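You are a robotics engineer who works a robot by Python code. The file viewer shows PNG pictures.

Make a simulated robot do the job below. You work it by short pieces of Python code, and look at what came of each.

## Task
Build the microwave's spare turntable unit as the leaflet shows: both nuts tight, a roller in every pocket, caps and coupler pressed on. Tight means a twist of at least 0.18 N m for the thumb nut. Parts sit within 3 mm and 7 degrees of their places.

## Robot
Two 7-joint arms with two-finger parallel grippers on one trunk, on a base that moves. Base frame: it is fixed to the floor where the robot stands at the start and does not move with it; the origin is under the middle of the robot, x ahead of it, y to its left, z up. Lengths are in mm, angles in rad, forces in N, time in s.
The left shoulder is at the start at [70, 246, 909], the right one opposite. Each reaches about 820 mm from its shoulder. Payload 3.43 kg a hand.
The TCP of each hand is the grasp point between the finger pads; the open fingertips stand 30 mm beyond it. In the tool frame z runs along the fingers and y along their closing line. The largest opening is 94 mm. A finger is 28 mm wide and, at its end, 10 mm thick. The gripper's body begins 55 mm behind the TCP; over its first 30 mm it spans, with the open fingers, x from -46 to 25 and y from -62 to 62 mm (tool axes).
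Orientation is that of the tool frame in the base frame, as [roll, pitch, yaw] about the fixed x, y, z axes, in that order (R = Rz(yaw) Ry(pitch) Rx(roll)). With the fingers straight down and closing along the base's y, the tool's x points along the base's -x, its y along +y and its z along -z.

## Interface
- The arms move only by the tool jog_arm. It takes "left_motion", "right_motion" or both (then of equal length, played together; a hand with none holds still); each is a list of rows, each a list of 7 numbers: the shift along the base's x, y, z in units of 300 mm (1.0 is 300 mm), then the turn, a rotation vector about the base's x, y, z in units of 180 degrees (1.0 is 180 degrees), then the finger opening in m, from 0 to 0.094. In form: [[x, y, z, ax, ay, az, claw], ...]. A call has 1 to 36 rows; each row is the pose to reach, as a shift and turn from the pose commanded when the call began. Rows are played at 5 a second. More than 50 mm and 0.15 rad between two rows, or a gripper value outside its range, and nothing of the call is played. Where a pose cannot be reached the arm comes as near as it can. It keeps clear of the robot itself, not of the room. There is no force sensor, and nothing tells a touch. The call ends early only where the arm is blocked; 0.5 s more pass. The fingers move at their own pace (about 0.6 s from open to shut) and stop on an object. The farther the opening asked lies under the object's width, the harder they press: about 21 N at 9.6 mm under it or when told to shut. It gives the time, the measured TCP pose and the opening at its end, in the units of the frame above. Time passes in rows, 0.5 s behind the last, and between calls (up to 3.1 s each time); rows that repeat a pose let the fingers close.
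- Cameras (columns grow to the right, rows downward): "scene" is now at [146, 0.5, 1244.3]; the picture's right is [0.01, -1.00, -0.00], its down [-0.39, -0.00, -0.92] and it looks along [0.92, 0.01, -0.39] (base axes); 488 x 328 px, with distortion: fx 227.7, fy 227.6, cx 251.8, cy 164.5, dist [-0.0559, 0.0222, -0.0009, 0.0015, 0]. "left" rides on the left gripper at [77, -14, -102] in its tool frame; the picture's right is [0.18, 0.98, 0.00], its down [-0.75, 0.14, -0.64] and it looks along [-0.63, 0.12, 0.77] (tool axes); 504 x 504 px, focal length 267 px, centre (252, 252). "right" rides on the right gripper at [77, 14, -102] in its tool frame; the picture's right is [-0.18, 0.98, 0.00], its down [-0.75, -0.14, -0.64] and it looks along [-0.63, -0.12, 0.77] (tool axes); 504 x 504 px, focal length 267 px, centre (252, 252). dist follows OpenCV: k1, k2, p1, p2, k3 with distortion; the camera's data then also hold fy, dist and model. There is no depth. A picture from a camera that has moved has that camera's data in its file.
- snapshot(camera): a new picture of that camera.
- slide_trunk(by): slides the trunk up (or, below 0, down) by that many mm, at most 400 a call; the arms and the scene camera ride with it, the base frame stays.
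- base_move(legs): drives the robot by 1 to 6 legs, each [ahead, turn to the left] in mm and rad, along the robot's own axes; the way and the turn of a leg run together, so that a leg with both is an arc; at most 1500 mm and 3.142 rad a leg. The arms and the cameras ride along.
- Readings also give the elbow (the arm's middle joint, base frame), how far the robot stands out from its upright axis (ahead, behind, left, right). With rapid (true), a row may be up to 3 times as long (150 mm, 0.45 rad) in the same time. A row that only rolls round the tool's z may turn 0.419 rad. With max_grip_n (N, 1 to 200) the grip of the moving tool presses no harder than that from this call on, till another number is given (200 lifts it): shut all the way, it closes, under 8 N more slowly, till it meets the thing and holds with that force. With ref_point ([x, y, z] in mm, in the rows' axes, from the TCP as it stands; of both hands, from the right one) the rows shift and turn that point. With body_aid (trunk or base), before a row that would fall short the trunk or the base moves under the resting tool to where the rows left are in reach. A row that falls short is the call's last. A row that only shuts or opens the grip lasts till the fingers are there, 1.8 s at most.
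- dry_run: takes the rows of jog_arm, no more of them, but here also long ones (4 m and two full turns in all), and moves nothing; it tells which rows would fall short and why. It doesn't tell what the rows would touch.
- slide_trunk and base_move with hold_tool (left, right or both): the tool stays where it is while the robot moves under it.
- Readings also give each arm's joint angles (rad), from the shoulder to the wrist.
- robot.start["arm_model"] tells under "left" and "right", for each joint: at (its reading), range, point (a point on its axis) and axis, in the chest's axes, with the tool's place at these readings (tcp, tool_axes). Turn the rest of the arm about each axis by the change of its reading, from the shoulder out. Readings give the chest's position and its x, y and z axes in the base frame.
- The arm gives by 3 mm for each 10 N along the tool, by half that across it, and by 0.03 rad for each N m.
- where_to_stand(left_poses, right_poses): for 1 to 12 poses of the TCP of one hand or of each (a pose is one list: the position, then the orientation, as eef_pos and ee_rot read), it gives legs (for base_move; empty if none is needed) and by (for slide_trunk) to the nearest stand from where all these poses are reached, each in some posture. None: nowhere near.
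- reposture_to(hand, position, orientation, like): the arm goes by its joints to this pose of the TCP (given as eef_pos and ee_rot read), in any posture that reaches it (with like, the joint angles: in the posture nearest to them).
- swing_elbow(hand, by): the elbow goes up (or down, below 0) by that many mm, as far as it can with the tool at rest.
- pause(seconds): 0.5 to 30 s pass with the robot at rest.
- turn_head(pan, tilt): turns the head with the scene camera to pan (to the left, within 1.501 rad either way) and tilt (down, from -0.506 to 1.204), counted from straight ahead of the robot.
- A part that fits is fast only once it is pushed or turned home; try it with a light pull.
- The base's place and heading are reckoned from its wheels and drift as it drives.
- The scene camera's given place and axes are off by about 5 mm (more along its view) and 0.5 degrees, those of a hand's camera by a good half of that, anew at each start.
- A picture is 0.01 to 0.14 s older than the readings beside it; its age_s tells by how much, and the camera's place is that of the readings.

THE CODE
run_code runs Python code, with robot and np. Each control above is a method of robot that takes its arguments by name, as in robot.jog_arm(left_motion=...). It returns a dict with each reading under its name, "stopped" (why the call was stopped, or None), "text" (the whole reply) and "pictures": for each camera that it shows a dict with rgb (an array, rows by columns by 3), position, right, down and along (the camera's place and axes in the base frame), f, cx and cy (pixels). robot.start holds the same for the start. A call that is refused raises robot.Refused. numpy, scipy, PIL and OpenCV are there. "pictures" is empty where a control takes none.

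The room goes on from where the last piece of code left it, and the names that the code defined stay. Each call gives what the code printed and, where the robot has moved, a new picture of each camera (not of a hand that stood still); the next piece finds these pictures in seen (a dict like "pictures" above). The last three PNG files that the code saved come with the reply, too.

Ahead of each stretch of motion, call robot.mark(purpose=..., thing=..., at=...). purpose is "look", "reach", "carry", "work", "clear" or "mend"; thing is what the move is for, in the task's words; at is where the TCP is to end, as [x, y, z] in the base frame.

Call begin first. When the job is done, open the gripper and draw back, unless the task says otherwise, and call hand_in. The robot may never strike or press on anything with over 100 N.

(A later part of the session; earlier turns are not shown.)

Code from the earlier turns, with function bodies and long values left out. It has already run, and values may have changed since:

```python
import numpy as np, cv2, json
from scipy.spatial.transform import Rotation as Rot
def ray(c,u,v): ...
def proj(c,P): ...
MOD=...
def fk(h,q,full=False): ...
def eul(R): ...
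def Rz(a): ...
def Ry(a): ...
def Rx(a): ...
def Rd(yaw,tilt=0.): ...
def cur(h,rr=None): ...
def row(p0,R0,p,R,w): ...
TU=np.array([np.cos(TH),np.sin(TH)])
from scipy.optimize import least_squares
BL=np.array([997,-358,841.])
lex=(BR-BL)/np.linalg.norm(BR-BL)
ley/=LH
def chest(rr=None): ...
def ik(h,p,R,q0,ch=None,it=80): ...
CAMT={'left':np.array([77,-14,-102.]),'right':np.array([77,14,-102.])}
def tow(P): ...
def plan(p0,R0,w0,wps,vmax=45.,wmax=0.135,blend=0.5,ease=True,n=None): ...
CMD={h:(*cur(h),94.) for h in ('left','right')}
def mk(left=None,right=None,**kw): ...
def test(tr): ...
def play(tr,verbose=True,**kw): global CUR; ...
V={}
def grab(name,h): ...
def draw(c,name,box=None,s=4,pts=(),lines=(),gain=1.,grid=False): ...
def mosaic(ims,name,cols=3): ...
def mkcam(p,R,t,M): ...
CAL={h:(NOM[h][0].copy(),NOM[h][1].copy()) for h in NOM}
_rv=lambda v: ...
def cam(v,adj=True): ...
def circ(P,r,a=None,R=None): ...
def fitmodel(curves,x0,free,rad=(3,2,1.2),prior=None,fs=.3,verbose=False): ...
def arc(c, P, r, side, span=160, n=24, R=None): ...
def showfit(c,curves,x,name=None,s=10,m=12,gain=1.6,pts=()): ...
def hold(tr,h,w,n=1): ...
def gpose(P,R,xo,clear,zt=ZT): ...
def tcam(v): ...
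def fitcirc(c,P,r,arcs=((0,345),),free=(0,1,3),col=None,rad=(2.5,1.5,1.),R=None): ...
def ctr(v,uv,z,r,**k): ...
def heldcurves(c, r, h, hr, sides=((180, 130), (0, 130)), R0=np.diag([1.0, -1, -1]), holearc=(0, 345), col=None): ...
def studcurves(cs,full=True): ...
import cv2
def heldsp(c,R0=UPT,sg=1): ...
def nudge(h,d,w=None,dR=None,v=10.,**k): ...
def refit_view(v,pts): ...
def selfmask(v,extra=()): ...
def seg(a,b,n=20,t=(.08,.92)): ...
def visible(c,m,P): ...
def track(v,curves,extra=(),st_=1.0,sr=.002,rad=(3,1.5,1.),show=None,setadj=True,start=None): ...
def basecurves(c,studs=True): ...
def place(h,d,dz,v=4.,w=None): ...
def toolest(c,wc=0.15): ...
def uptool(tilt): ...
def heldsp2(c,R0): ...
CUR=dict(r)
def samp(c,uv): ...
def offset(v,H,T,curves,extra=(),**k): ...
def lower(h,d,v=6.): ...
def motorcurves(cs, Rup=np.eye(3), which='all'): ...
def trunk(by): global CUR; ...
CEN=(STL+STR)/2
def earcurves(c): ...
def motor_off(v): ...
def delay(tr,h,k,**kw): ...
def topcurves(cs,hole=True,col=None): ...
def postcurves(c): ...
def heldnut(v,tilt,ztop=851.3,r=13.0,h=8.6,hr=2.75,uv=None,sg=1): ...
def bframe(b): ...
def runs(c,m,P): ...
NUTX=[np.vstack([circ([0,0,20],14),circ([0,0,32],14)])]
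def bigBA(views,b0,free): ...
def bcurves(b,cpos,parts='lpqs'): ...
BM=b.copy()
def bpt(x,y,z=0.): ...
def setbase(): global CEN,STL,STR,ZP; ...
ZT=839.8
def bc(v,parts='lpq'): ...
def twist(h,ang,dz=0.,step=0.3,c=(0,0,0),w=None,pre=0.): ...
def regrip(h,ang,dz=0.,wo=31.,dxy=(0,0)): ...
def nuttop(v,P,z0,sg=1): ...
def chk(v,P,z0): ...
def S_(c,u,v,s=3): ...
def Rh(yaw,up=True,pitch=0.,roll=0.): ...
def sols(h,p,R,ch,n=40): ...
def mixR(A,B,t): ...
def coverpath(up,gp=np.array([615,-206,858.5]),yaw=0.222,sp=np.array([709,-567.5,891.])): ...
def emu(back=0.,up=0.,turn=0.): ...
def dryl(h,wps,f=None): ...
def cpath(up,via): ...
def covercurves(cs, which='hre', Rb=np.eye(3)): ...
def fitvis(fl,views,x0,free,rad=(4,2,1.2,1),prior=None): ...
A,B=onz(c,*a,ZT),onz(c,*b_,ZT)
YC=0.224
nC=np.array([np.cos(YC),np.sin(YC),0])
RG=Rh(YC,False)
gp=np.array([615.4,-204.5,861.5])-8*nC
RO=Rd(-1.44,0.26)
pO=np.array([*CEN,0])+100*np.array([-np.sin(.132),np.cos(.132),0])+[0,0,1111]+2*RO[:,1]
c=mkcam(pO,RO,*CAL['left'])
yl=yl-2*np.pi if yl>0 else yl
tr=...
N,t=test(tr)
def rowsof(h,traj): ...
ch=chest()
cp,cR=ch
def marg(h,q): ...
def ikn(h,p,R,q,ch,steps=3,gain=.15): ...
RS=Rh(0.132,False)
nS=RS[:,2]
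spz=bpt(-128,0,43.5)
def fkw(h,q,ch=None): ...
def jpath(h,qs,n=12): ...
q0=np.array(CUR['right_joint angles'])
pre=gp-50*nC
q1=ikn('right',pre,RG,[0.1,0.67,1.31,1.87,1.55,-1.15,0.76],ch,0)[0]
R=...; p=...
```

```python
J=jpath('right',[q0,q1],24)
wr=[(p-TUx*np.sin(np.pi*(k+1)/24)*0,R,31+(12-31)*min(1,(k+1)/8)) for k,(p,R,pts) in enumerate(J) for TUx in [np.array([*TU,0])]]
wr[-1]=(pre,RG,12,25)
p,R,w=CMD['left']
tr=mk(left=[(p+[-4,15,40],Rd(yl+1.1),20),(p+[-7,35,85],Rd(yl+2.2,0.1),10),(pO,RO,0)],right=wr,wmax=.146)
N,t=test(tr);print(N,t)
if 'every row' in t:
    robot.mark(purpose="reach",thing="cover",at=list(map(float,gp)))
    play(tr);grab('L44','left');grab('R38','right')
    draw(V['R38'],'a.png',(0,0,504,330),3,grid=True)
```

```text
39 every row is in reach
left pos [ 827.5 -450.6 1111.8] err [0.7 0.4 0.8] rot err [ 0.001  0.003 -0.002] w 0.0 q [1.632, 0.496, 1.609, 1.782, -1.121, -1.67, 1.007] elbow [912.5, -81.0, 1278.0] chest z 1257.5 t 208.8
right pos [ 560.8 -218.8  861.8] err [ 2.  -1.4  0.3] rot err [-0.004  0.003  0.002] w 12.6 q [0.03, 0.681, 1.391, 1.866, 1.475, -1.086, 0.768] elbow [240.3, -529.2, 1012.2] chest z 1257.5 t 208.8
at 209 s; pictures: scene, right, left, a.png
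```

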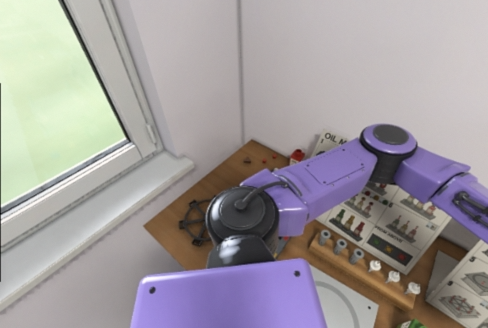

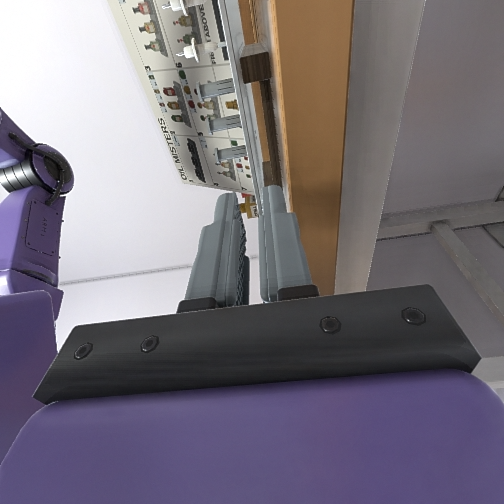

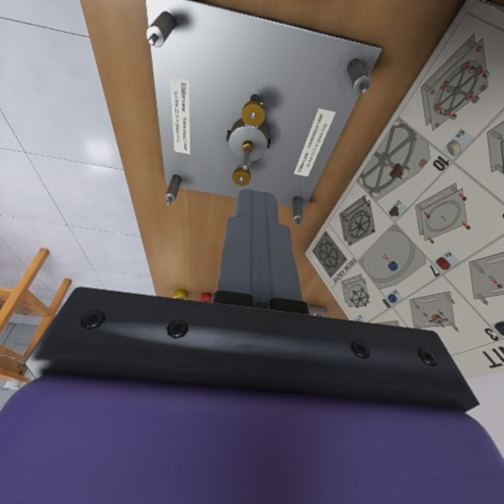

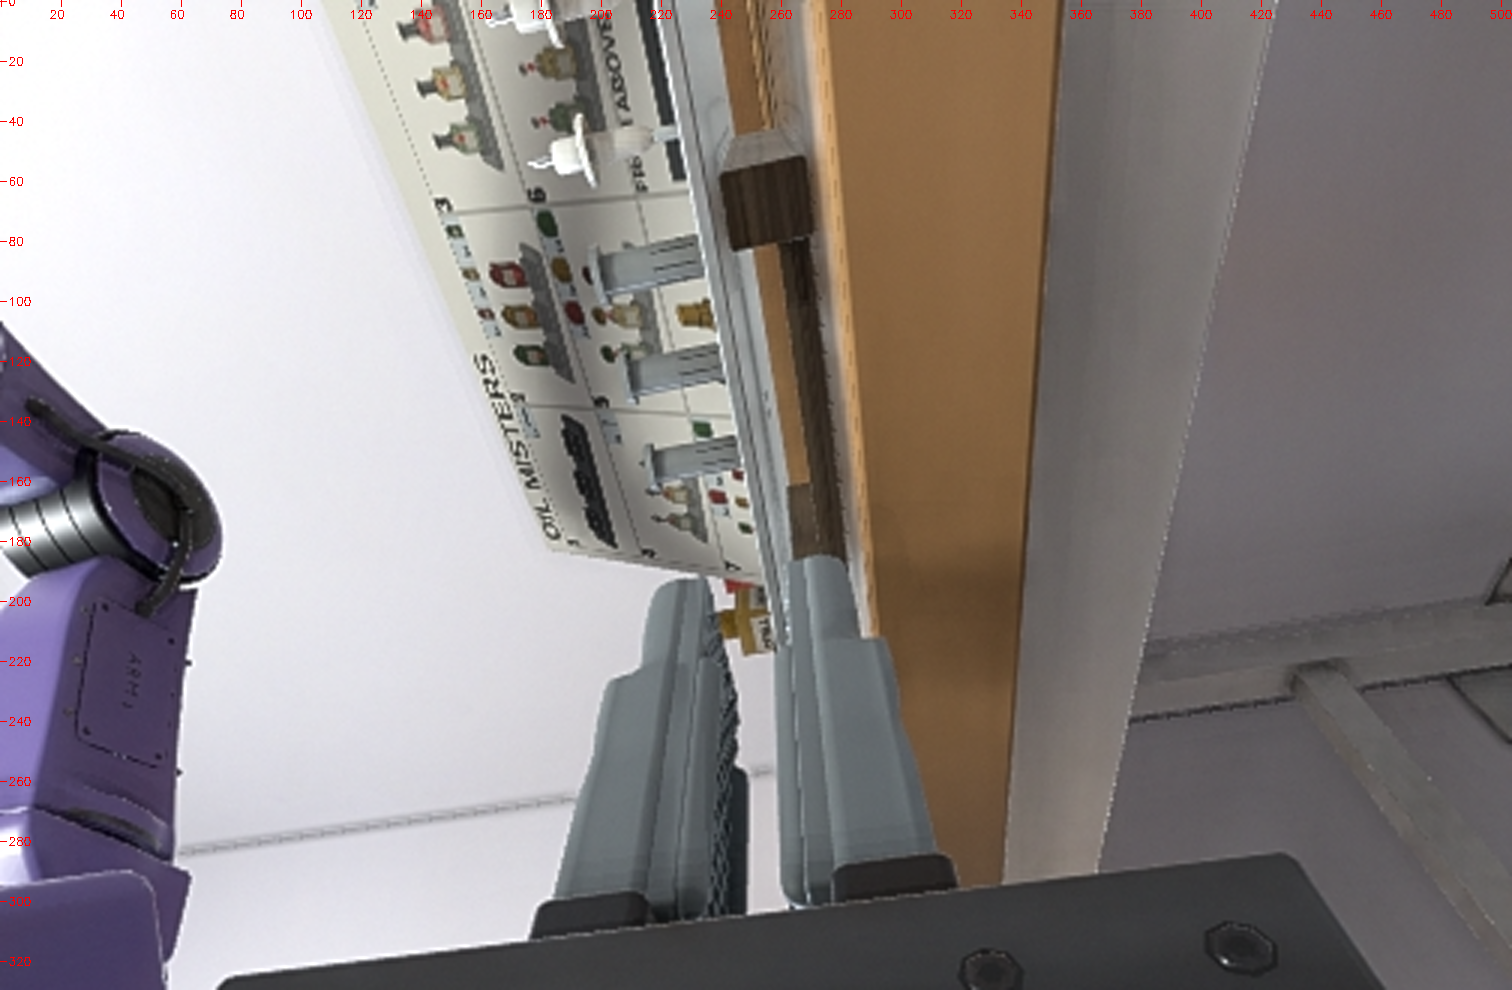

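```python
c=cam('R38');tC_=np.array([-nC[1],nC[0],0]);mid=np.array([615.4,-204.5,0])
def onplane(c,uv,P,n): o,d=ray(c,*uv);return o+d*((P-o)@n)/(d@n)
L=[proj(c,seg(mid+[0,0,z]-110*tC_,mid+[0,0,z]+60*tC_)) for z in (860.1,857.1)]
E=np.array([*A[:2],0]);te=np.array([-np.sin(.13),np.cos(.13),0]);L.append(proj(c,seg(E+[0,0,ZT]+400*te,E+[0,0,ZT]+600*te)))
draw(c,'a.png',(210,0,310,230),6,lines=L,grid=True)
for uv in ((240,57),(268,52),(244,82),(271,78),(262,161.5),(279,159)):
    for zz in (1,):
        P=onplane(c,uv,mid+20*nC,nC);print(uv,'lat',((P-mid)@tC_).round(1),'z',P[2].round(1))
for v in (40,100,150):
    u0=int(proj(c,mid)[0]);print(v,[(u,int(c['rgb'][v,u].mean())) for u in range(int(220+v*.17)-4,int(220+v*.17)+16)])
```

```text
(240, 57) lat -69.1 z 856.6
(268, 52) lat -68.6 z 841.5
(244, 82) lat -57.5 z 856.7
(271, 78) lat -56.7 z 841.4
(262, 161.5) lat -10.7 z 853.6
(279, 159) lat -10.3 z 842.1
40 [(222, 52), (223, 51), (224, 66), (225, 185), (226, 188), (227, 149), (228, 150), (229, 154), (230, 155), (231, 97), (232, 154), (233, 151), (234, 148), (235, 141), (236, 142), (237, 152), (238, 154), (239, 155), (240, 156), (241, 156)]
100 [(233, 183), (234, 85), (235, 60), (236, 99), (237, 232), (238, 152), (239, 142), (240, 149), (241, 145), (242, 91), (243, 158), (244, 156), (245, 153), (246, 147), (247, 118), (248, 118), (249, 158), (250, 169), (251, 172), (252, 175)]
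150 [(241, 119), (242, 117), (243, 116), (244, 110), (245, 109), (246, 171), (247, 148), (248, 128), (249, 133), (250, 131), (251, 97), (252, 153), (253, 152), (254, 149), (255, 120), (256, 108), (257, 148), (258, 162), (259, 164), (260, 169)]
at 209 s; pictures: a.png
```

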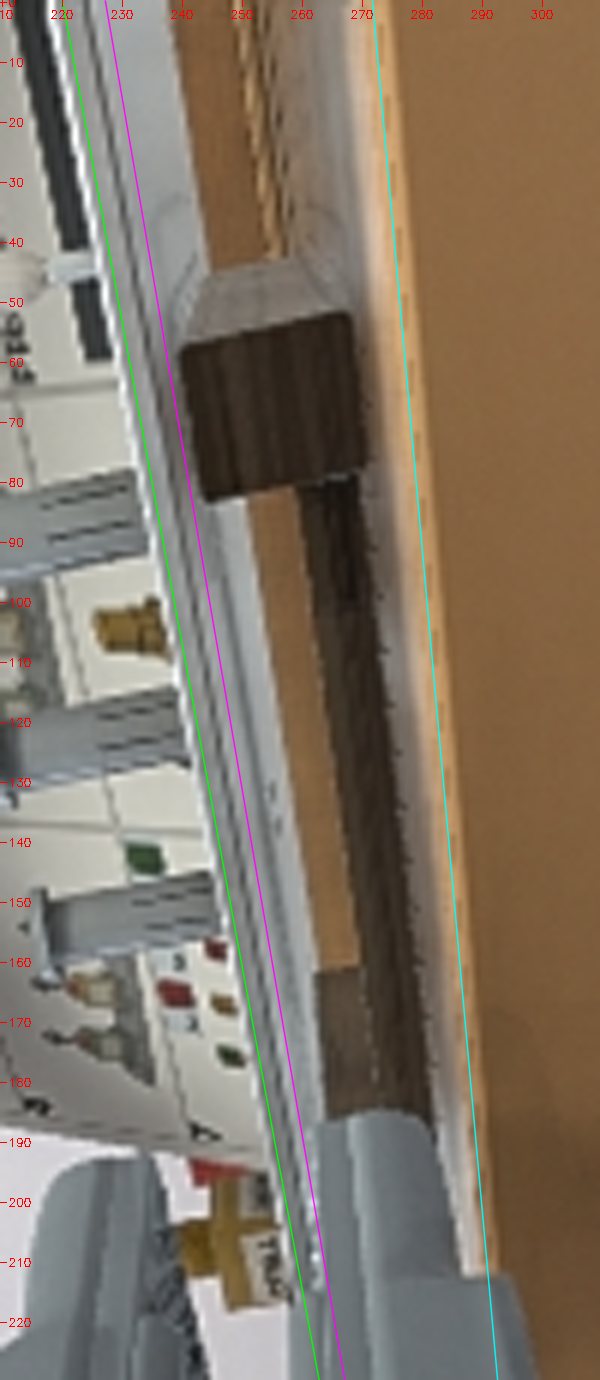

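```python
o_=np.array([-1.2,0.8,0]);g=gp+o_
tr=mk(right=[(g-32*nC+[0,0,-2.3],RG,10.5,14),(g-15*nC+[0,0,-2],RG,10.5,10),(g-8*nC+[0,0,-.4],RG,10.5,7),(g+[0,0,-.4],RG,10.5,7)],blend=0)
hold(tr,'right',10.5);print(test(tr));play(tr);grab('R39','right')
c=cam('R39');draw(c,'a.png',(200,100,320,300),6,lines=[proj(c,seg(mid+[0,0,z]-110*tC_,mid+[0,0,z]+60*tC_)) for z in (860.1,857.7)],grid=True);
```

```text
(9, 'every row is in reach')
right pos [ 600.8 -206.4  859.8] err [-5.6 -0.9 -1.3] rot err [-0.005  0.005 -0.005] w 10.8 q [0.056, 0.578, 1.438, 1.817, 1.538, -1.014, 0.703] elbow [265.7, -511.7, 996.6] chest z 1257.4 t 211.0
at 211 s; pictures: scene, right, a.png
```

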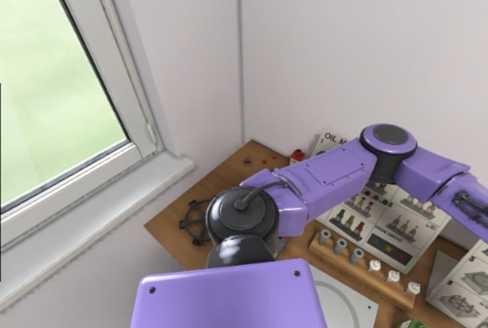

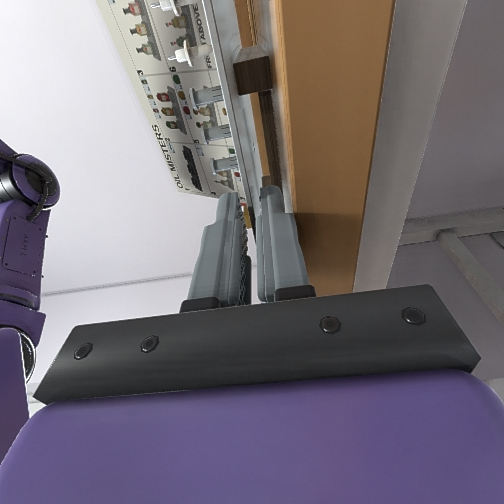

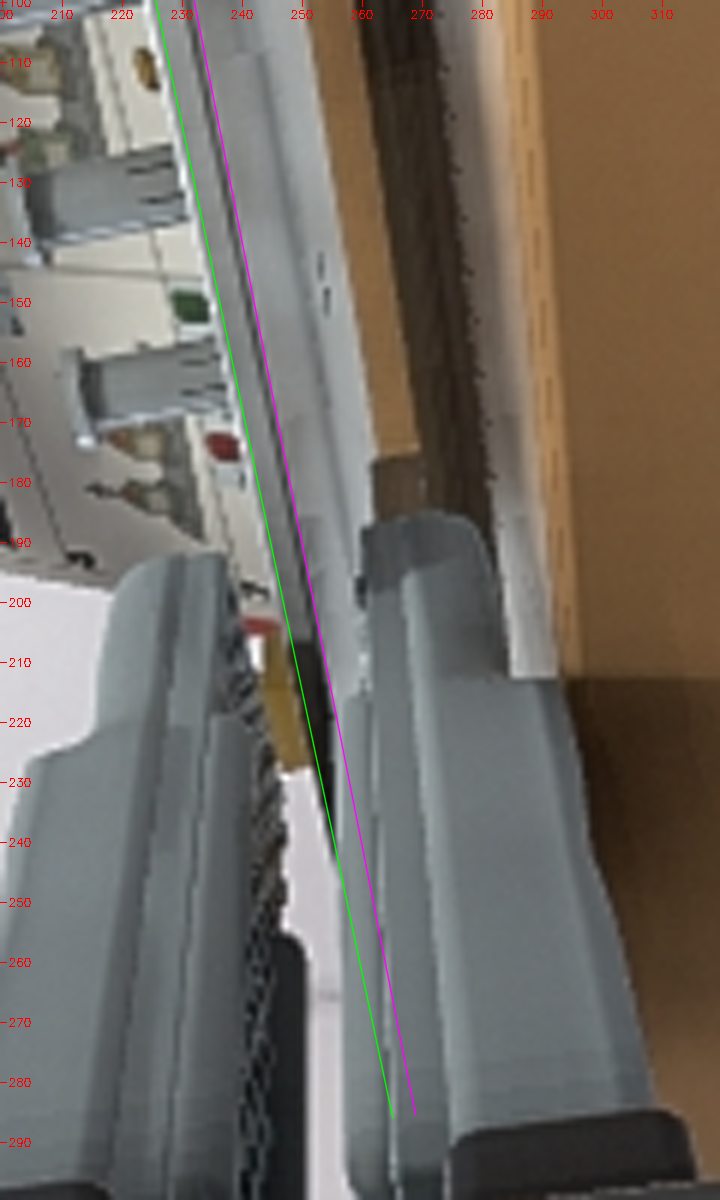

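```python
robot.mark(purpose="mend",thing="cover",at=list(map(float,gp)))
tr={'right':[(g-8*nC+[0,0,.3],RG,10.5),(g-8*nC+[0,0,1.6],RG,10.5),(g-4*nC+[0,0,1.6],RG,10.5),(g+[0,0,1.6],RG,10.5),(g+[0,0,1.6],RG,10.5)]}
play(tr);p,R=cur('right')
if (p-gp)@nC>-3:
    play({'right':[(g+[0,0,0.6],RG,0)]})
grab('R40','right')
c=cam('R40');draw(c,'a.png',(200,100,320,300),6,lines=[proj(c,seg(mid+[0,0,z]-110*tC_,mid+[0,0,z]+60*tC_)) for z in (860.1,857.7)],grid=True);
```

```text
right pos [ 606.9 -207.   861.5] err [ 0.5 -1.5 -1.6] rot err [ 0.001  0.    -0.003] w 10.7 q [0.063, 0.571, 1.44, 1.817, 1.536, -1.009, 0.705] elbow [264.9, -512.1, 1000.8] chest z 1255.9 t 212.4
right pos [ 606.8 -206.4  863.5] err [ 0.4 -0.9  1.4] rot err [-0.004  0.012 -0.001] w 3.0 q [0.061, 0.574, 1.442, 1.822, 1.545, -1.0, 0.695] elbow [266.2, -514.0, 998.4] chest z 1255.9 t 213.3
at 213 s; pictures: scene, right, a.png
```

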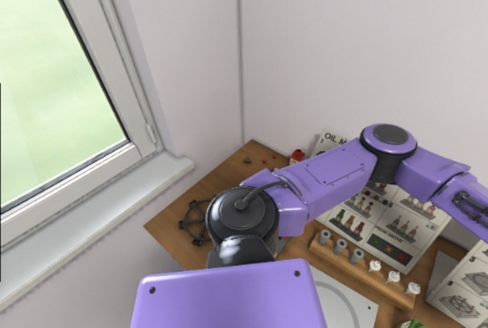

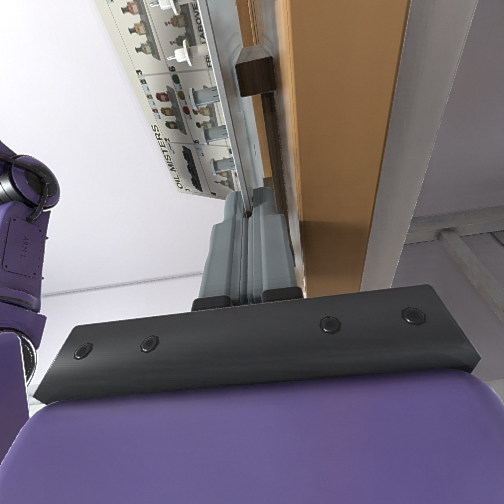

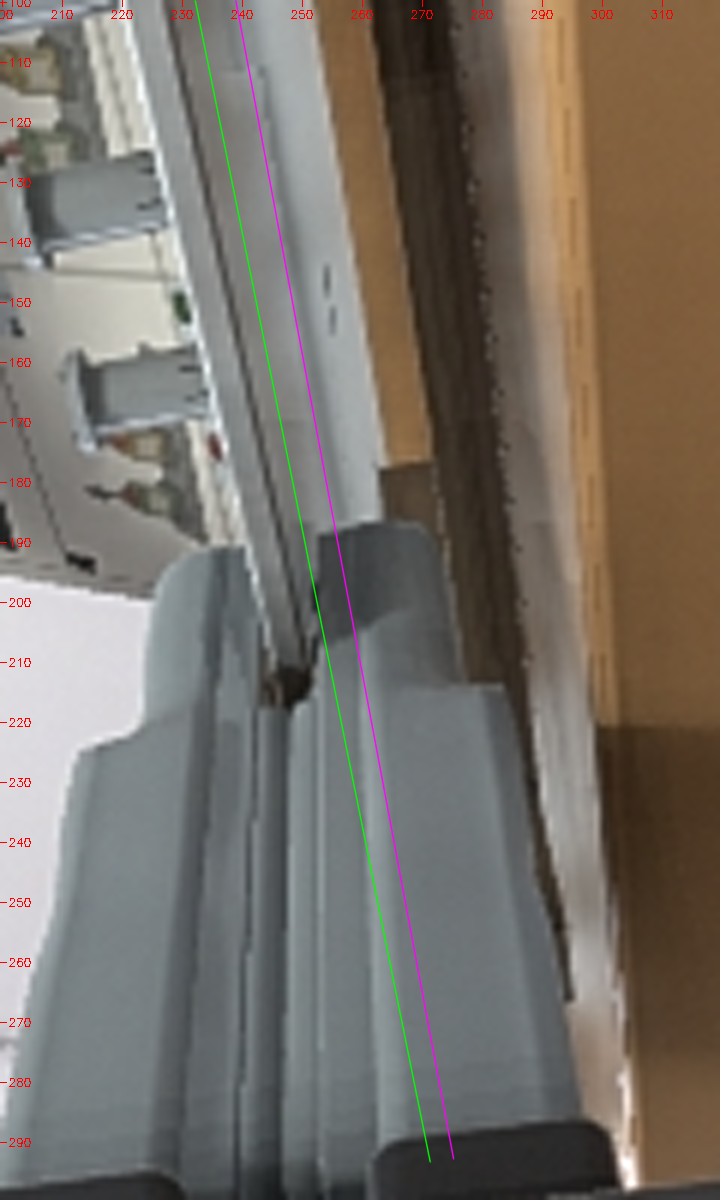

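```python
robot.mark(purpose="carry",thing="cover",at=list(map(float,spz)))
p,R,w=CMD['right'];play(mk(right=[(p+[0,0,12],R,0,4)]));grab('R41','right')
mosaic([draw(V[v],None,(200,0,310,230),6,grid=True) for v in ('R40','R41')],'a.png',2)
```

```text
right pos [ 605.7 -206.4  873.3] err [-0.7 -0.9 -0.8] rot err [ 0.001  0.004 -0.002] w 3.0 q [0.059, 0.59, 1.443, 1.868, 1.559, -0.99, 0.66] elbow [262.0, -516.6, 1002.5] chest z 1255.9 t 214.7
at 215 s; pictures: scene, right, a.png
```

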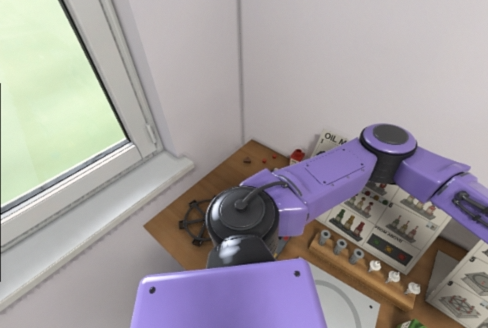

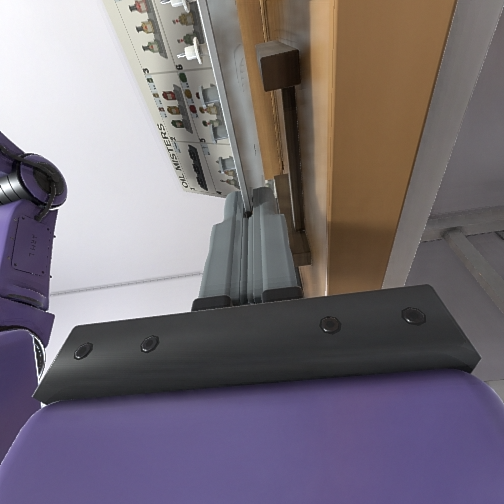

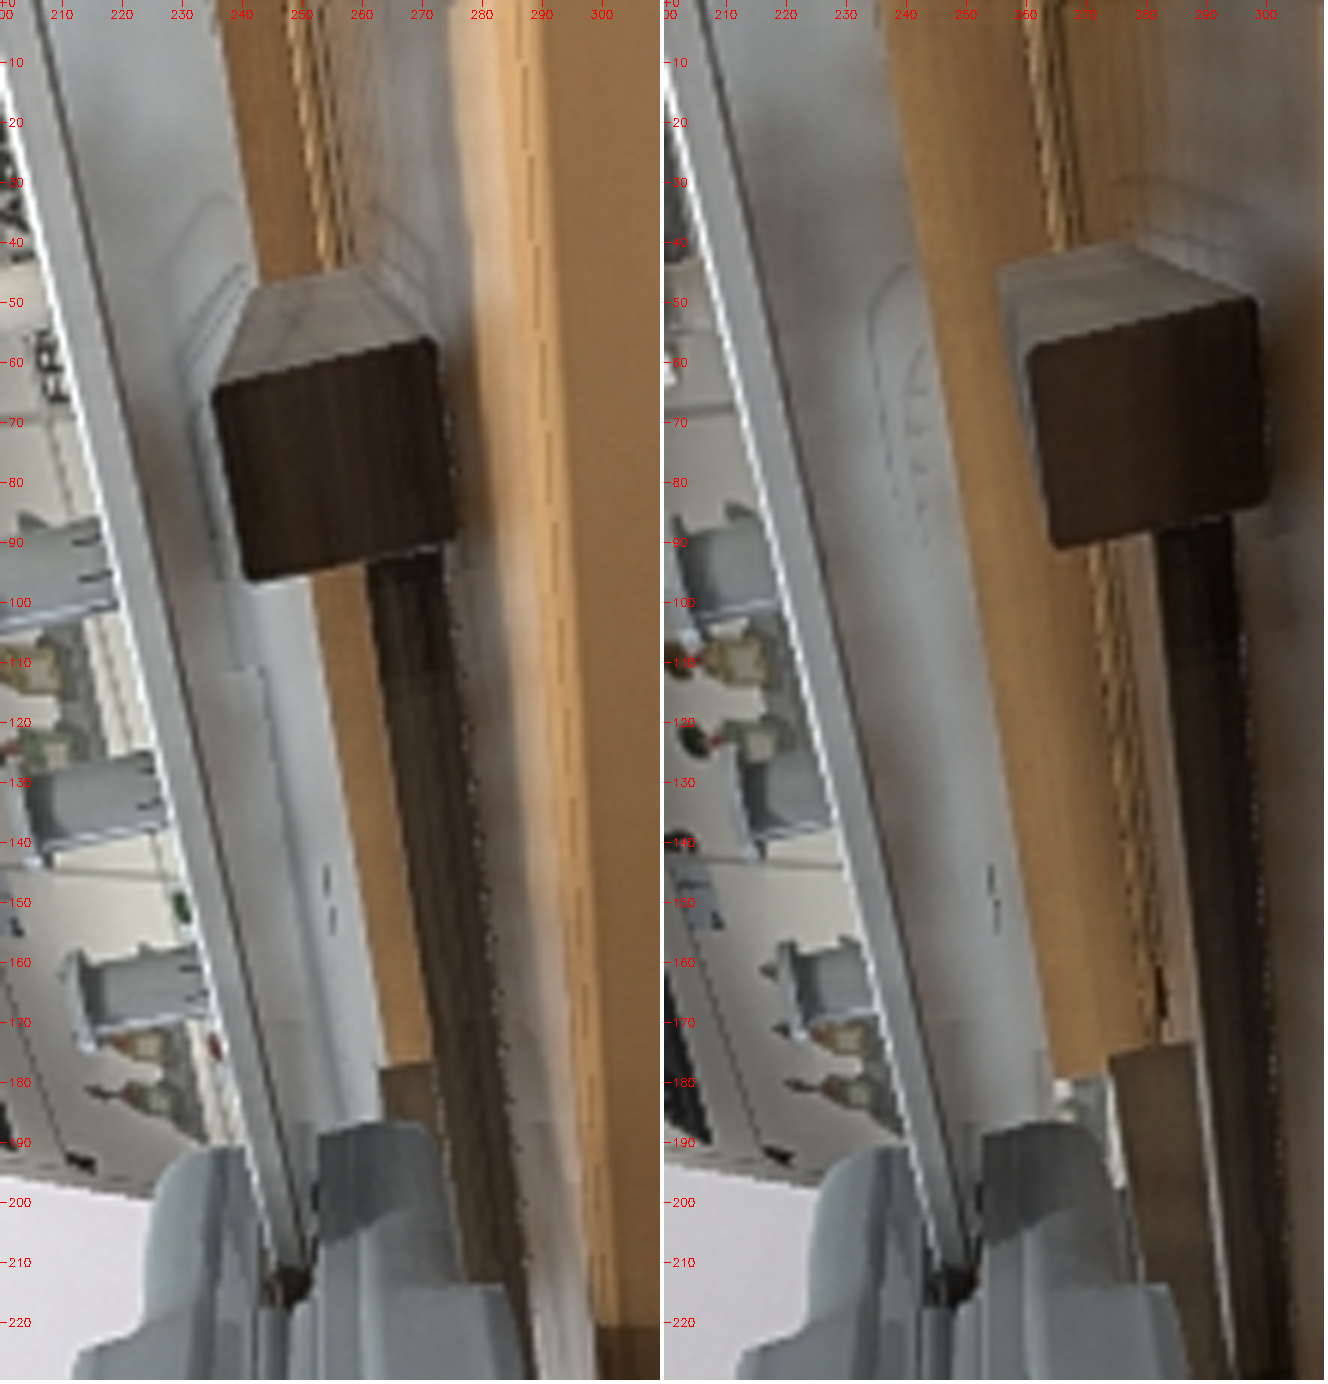

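```python
grab('L45','left')
for v in ('L43','L41','L39','L29','R33','R35','R23','L45'): track(v,bc(v),NUTX,st_=2,sr=.01,rad=(4,2,1.2,1))
def rodcurves(cs,z0,z1):
    def f(x):
        o=[]
        for c in cs:
            d=np.array(c['position'])[:2]-x[:2];t=np.array([-d[1],d[0],0])/np.linalg.norm(d)
            A_=np.array([x[0]+x[4]*(z0-905),x[1]+x[5]*(z0-905),z0]);B_=np.array([x[0]+x[4]*(z1-905),x[1]+x[5]*(z1-905),z1])
            for s in (-1,1):o.append((c,seg(A_+s*x[3]*t,B_+s*x[3]*t,14),None,1))
            o.append((c,arc(c,np.array([x[0]+x[4]*(x[2]-905),x[1]+x[5]*(x[2]-905),x[2]]),x[6],180,120,10),None,1))
        return o
    return f
cs=[cam(v) for v in ('L43','L41','L39','L29','R33','R23')]
cvr=rodcurves(cs,895,920);xs,_=fitmodel(cvr,[*CEN,923,3,0,0,2.3],[0,1,2,3,4,5],rad=(2.5,1.5,1),verbose=True);print(xs,CEN)
mosaic([showfit(c,cvr,xs,s=7,gain=1.2,m=10) for c in cs],'a.png',3)
spz=bpt(-128.9,0,0);hov=np.array([spz[0],spz[1],941.])
p,R,w=CMD['right']
tr=mk(right=[(p+[0,0,90],R,0,25),([640,-330,975],Rh(0.19,False),0,32),(hov+[-8,45,32],Rh(.14,False),0,32),(hov+[0,0,15],RS,0,20),(hov,RS,0,10)],blend=.7)
N,t=test(tr);print(N,t)
if 'every row' in t:
    play(tr);grab('R42','right');grab('L46','left')
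```

```text
rms 0.343 med 0.15
[ 838.873 -549.803  923.17     3.44     0.004    0.002    2.3  ] [ 837.987 -550.35 ]
20 every row is in reach
right pos [ 711.5 -567.8  940.6] err [ 1.3 -0.5 -0.4] rot err [-0.001  0.002 -0.003] w 3.0 q [0.588, 1.131, 1.702, 1.895, 1.349, -0.665, 1.477] elbow [255.0, -653.0, 1133.7] chest z 1256.8 t 219.1
at 219 s; pictures: scene, right, a.png
```

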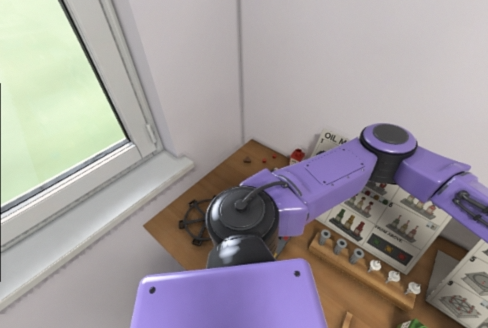

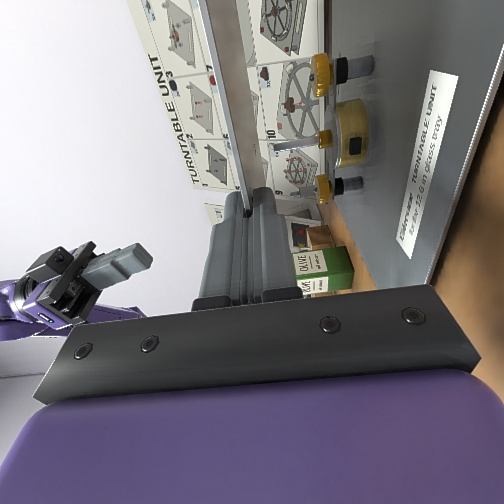

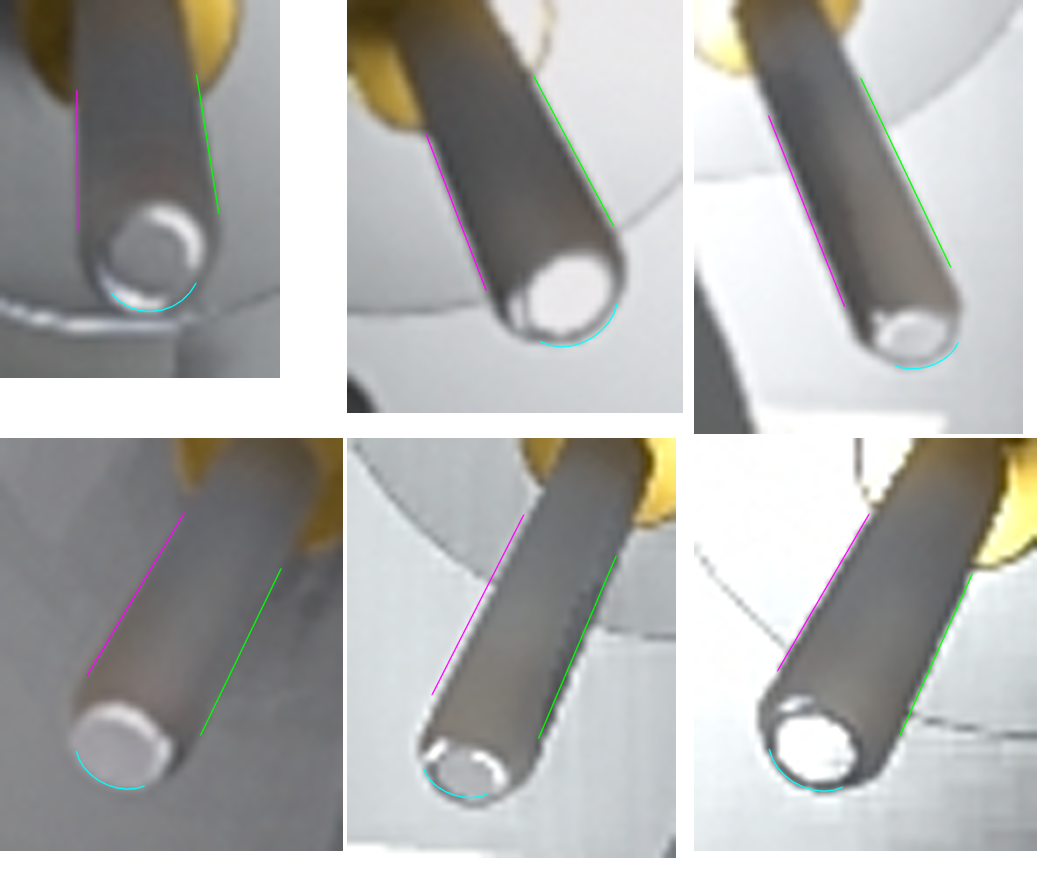

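```python
draw(V['L46'],'a.png',(0,0,504,330),3,grid=True);draw(V['L45'],'b.png',(0,0,504,330),3,grid=True)
for v in ('L44','L45'):
    p,R,x,n=track(v,bc(v),(),st_=2,sr=.006,rad=(4,2,1.2,1));print(v,p,x,n)
print(CUR['left_eef_pos'],CUR['left_ee_rot'],V['L45']['p'],eul(V['L45']['R']))
```

```text
L44 [ 827.18  -450.785 1111.245] [-0.336 -0.1   -0.531 -1.693  2.147  3.135] 242
L45 [ 826.845 -450.393 1111.414] [-0.139  0.375  0.79  -1.186  1.554  4.325] 241
[827.0, -450.9, 1110.7] [-3.139, 0.259, 1.7] [ 827.  -450.6 1110.8] [-3.139  0.259  1.7  ]
at 219 s; pictures: a.png, b.png
```

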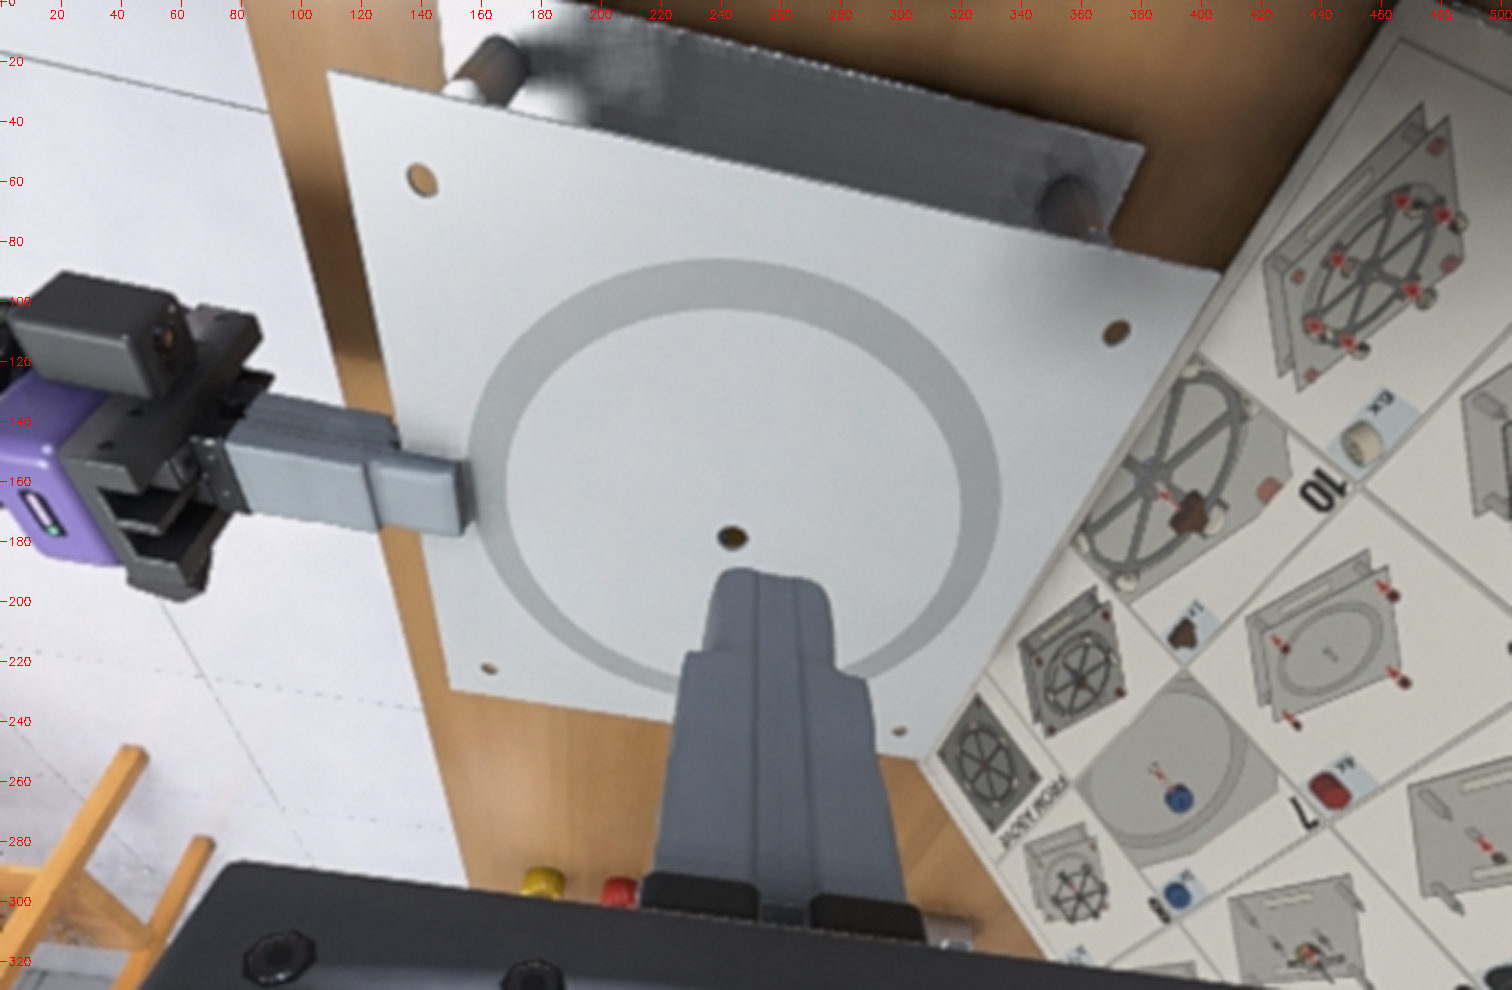

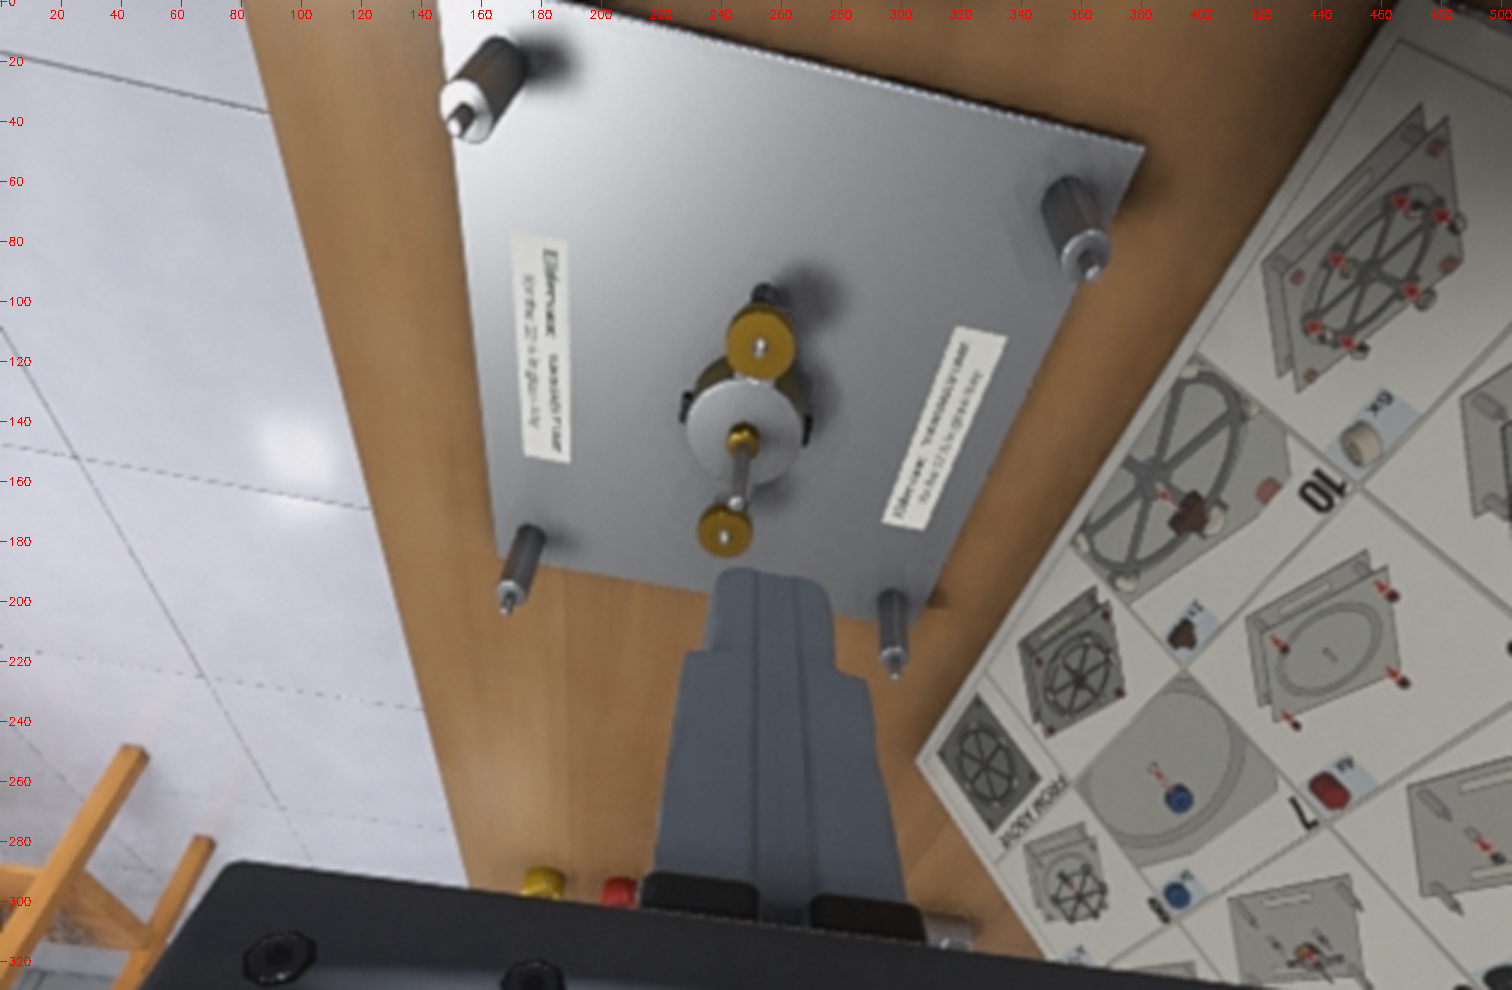

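```python
lnrm=np.cross(lex,ley)
def tie(v,ref,poly,extra_curves=None):
    cr=cam(ref);g0=cv2.cvtColor(V[ref]['rgb'],cv2.COLOR_RGB2GRAY).astype(np.float32);g1=cv2.cvtColor(V[v]['rgb'],cv2.COLOR_RGB2GRAY).astype(np.float32)
    nz=lambda g:np.clip(128+90*(g-cv2.GaussianBlur(g,(0,0),5))/(cv2.GaussianBlur(g,(0,0),5)+10),0,255).astype(np.uint8)
    g0,g1=nz(g0),nz(g1);m=np.zeros_like(g0);cv2.fillPoly(m,[np.array(poly,np.int32)],255)
    a=cv2.goodFeaturesToTrack(g0,150,.03,6,mask=m);b,ok,_=cv2.calcOpticalFlowPyrLK(g0,g1,a,None,winSize=(13,13),maxLevel=2)
    a,b=a[ok[:,0]==1,0],b[ok[:,0]==1,0];P=np.array([onplane(cr,uv,BL,lnrm) for uv in a])
    p0,R0=V[ref]['adj'];h=V[v]['hand']
    f=least_squares(lambda x:np.r_[((proj(mkcam(p0+x[:3],_rv(x[3:]*1e-3)@R0,*CAL[h]),P)-b)/.15).ravel(),x[:3]/.7,x[3:]/1.],np.zeros(6),loss='soft_l1')
    V[v]['adj']=(p0+f.x[:3],_rv(f.x[3:]*1e-3)@R0);print('tie',len(a),np.median(b-a,0),f.x.round(2))
LEAFPOLY=[(470,20),(500,20),(500,320),(352,312),(318,252),(415,105)]
def coverpose(v,x0,free=(0,1,2,3,4,5)):
    tie(v,'L45',LEAFPOLY);c=cam(v);m=selfmask(v);m[120:200,:162]=1
    fl=covercurves(None,'re');x,cv=fitvis(fl,[(c,m)],x0,[i for i in free if i not in(6,7,8)],rad=(4,2,1.2,1))
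    R=Rz(x[3])@Ry(x[4])@Rx(x[5]);print('cover',x)
    return x,R,c,cv
x0=np.array([*CEN,940,.132,0.015,0,100,3.8,6,85.2,99.2,120.2])
x,Rc,c,cv=coverpose('L46',x0,(0,1,2,3,4,5))
x2,Rc2,c,cv=coverpose('L46',x,(0,1,2,3,4,5,9,10))
ims=[]
for a,b_ in ((-1,1),(1,1),(0,0),(-1,-1),(1,-1)):
    Q=x2[:3]+Rc2@np.array([100.05*a,100.05*b_,0]);m=proj(c,Q);r_=6 if a==0 else 3.9
    ims.append(draw(c,None,(m[0]-9,m[1]-9,m[0]+9,m[1]+9),16,lines=[proj(c,circ(Q,r_,R=Rc2))]))
    print((a,b_),(Q-bpt(100.05*a,100.05*b_)).round(2))
mosaic(ims,'a.png',5)
```

```text
tie 150 [ 0.223 -0.074] [ 0.04 -0.38 -0.07  0.39  0.18  0.03]
rms 0.157 med 0.073
cover [ 839.083 -551.952  941.033    0.133    0.006   -0.003  100.       3.8      6.      85.2     99.2    120.2  ]
tie 150 [ 0.223 -0.074] [ 0.04 -0.38 -0.07  0.39  0.18  0.03]
rms 0.131 med 0.075
cover [ 839.015 -551.564  941.467    0.134    0.006   -0.004  100.       3.8      6.      85.012   98.923  120.2  ]
(-1, 1) [ 0.8  -1.51 93.64]
(1, 1) [ 0.73 -0.99 92.55]
(0, 0) [ 1.03 -1.21 93.54]
(-1, -1) [ 1.33 -1.44 94.53]
(1, -1) [ 1.26 -0.92 93.45]
at 219 s; pictures: a.png
```

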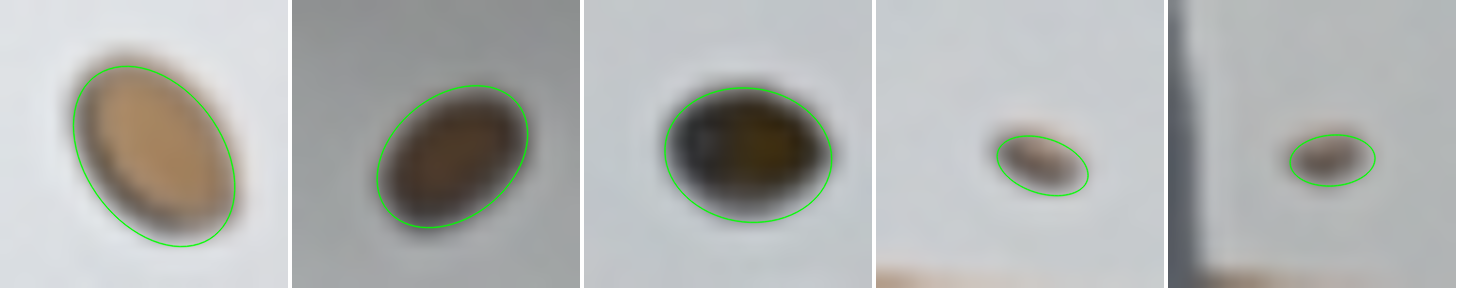

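```python
cs=[cam(v) for v in ('R4','R3','R15','L25')];ids=[(-1,1),(-1,-1),(-1,1),(1,1)]
for c,(a,b_) in zip(cs,ids):
    Q=bpt(100.05*a,100.05*b_)
    z1=fitmodel(lambda x:[(c,arc(c,Q+[0,0,x[0]],7.7,0,150),None,1)],[43],[0],rad=(4,2,1))[0]
    z2=fitmodel(lambda x:[(c,arc(c,Q+[0,0,x[0]],2.4,180,130,10),None,1)],[57],[0],rad=(3,1.5,1))[0];print(z1,z2)
XC=x2.copy();XC[9:11]=[85.05,98.95]
def covermove(x,z,v=8.,gain=1.):
    p,R,w=CMD['right'];Rc=Rz(x[3])@Ry(x[4])@Rx(x[5]);A=_rv(Rot.from_matrix(Rz(BM[3])@Rc.T).as_rotvec()*gain)
    C=x[:3]+[0,0.3,0];T=np.array([CEN[0]+.1,CEN[1]+.1,z]);T[:2]=C[:2]+(T[:2]-C[:2])*gain
    pe=T+A@(p-C);return mk(right=[([pe[0],pe[1],p[2]+(pe[2]-p[2])*.25],A@R,w,v*.6),(pe,A@R,w,v)],blend=0)
play(covermove(XC,912.5));grab('R43','right');grab('L47','left')
XC[2]=912.5;XC,Rc,c,cv=coverpose('L47',XC)
for a,b_ in ((-1,1),(1,1),(0,0),(-1,-1),(1,-1)): print((a,b_),(XC[:3]+Rc@np.array([100.05*a,100.05*b_,0])-bpt(100.05*a,100.05*b_)).round(2))
```

```text
[44.927] [58.342]
[44.873] [56.783]
[45.448] [56.333]
[45.333] [58.36]
right pos [ 710.6 -567.1  911.2] err [ 1.4 -1.2 -0.1] rot err [-0.002  0.002 -0.001] w 3.0 q [0.55, 1.07, 1.693, 1.798, 1.299, -0.728, 1.538] elbow [264.4, -645.3, 1116.5] chest z 1255.6 t 220.8
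tie 150 [ 0.205 -0.112] [ 0.07 -0.41 -0.07  0.31  0.07  0.06]
rms 0.113 med 0.063
cover [ 837.682 -550.628  912.957    0.131   -0.002    0.001  100.       3.8      6.      85.05    98.95   120.2  ]
(-1, 1) [-0.28 -0.24 64.93]
(1, 1) [-0.27 -0.31 65.33]
(0, 0) [-0.31 -0.28 65.03]
(-1, -1) [-0.34 -0.25 64.74]
(1, -1) [-0.33 -0.32 65.13]
at 221 s; pictures: scene, right
```

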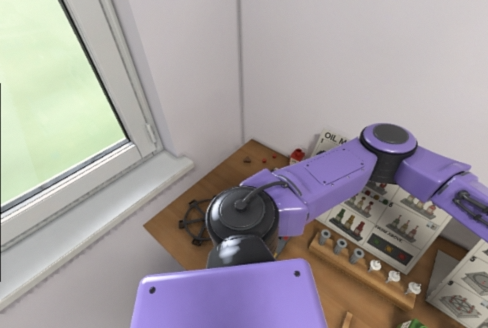

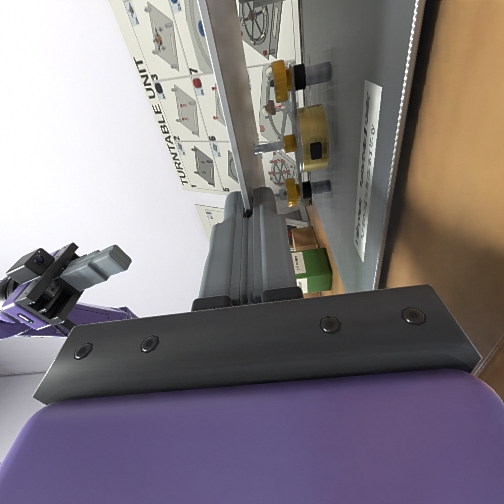

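```python
play(covermove(XC,901.5,v=4,gain=.7));grab('R44','right');grab('L48','left')
XC[2]=901.5;XC,Rc,c,cv=coverpose('L48',XC)
draw(V['L48'],'a.png',(100,0,420,260),4)
if abs(XC[2]-901.8)<1.5 and max(abs(XC[4]),abs(XC[5]))<.008:
    p,R,w=CMD['right'];play(mk(right=[(p+[0,0,895.2-XC[2]],R,0,3)]));grab('L49','left')
    XC[2]=895.7;XC,Rc,c,cv=coverpose('L49',XC);draw(V['L49'],'a.png',(100,0,420,260),4)
```

```text
right pos [ 710.9 -566.2  900.1] err [ 1.4 -0.3  0.1] rot err [-0.001  0.001 -0.001] w 3.0 q [0.548, 1.045, 1.682, 1.759, 1.286, -0.749, 1.555] elbow [265.6, -641.0, 1110.9] chest z 1255.6 t 222.2
tie 150 [ 0.244 -0.065] [ 0.06 -0.4  -0.1   0.45  0.21 -0.05]
rms 0.106 med 0.07
cover [ 838.343 -550.108  902.43     0.132   -0.002    0.001  100.       3.8      6.      85.05    98.95   120.2  ]
right pos [ 711.3 -567.3  895.5] err [ 1.8 -1.4  2.7] rot err [-0.004 -0.006 -0.001] w 3.0 q [0.545, 1.026, 1.676, 1.731, 1.279, -0.77, 1.569] elbow [270.0, -645.1, 1109.7] chest z 1255.9 t 223.2
tie 150 [ 0.044 -0.12 ] [-0.45  0.21  0.38 -0.24 -0.36 -0.07]
rms 0.114 med 0.067
cover [ 838.64  -549.603  897.718    0.131   -0.008   -0.002  100.       3.8      6.      85.05    98.95   120.2  ]
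at 223 s; pictures: scene, right, a.png
```

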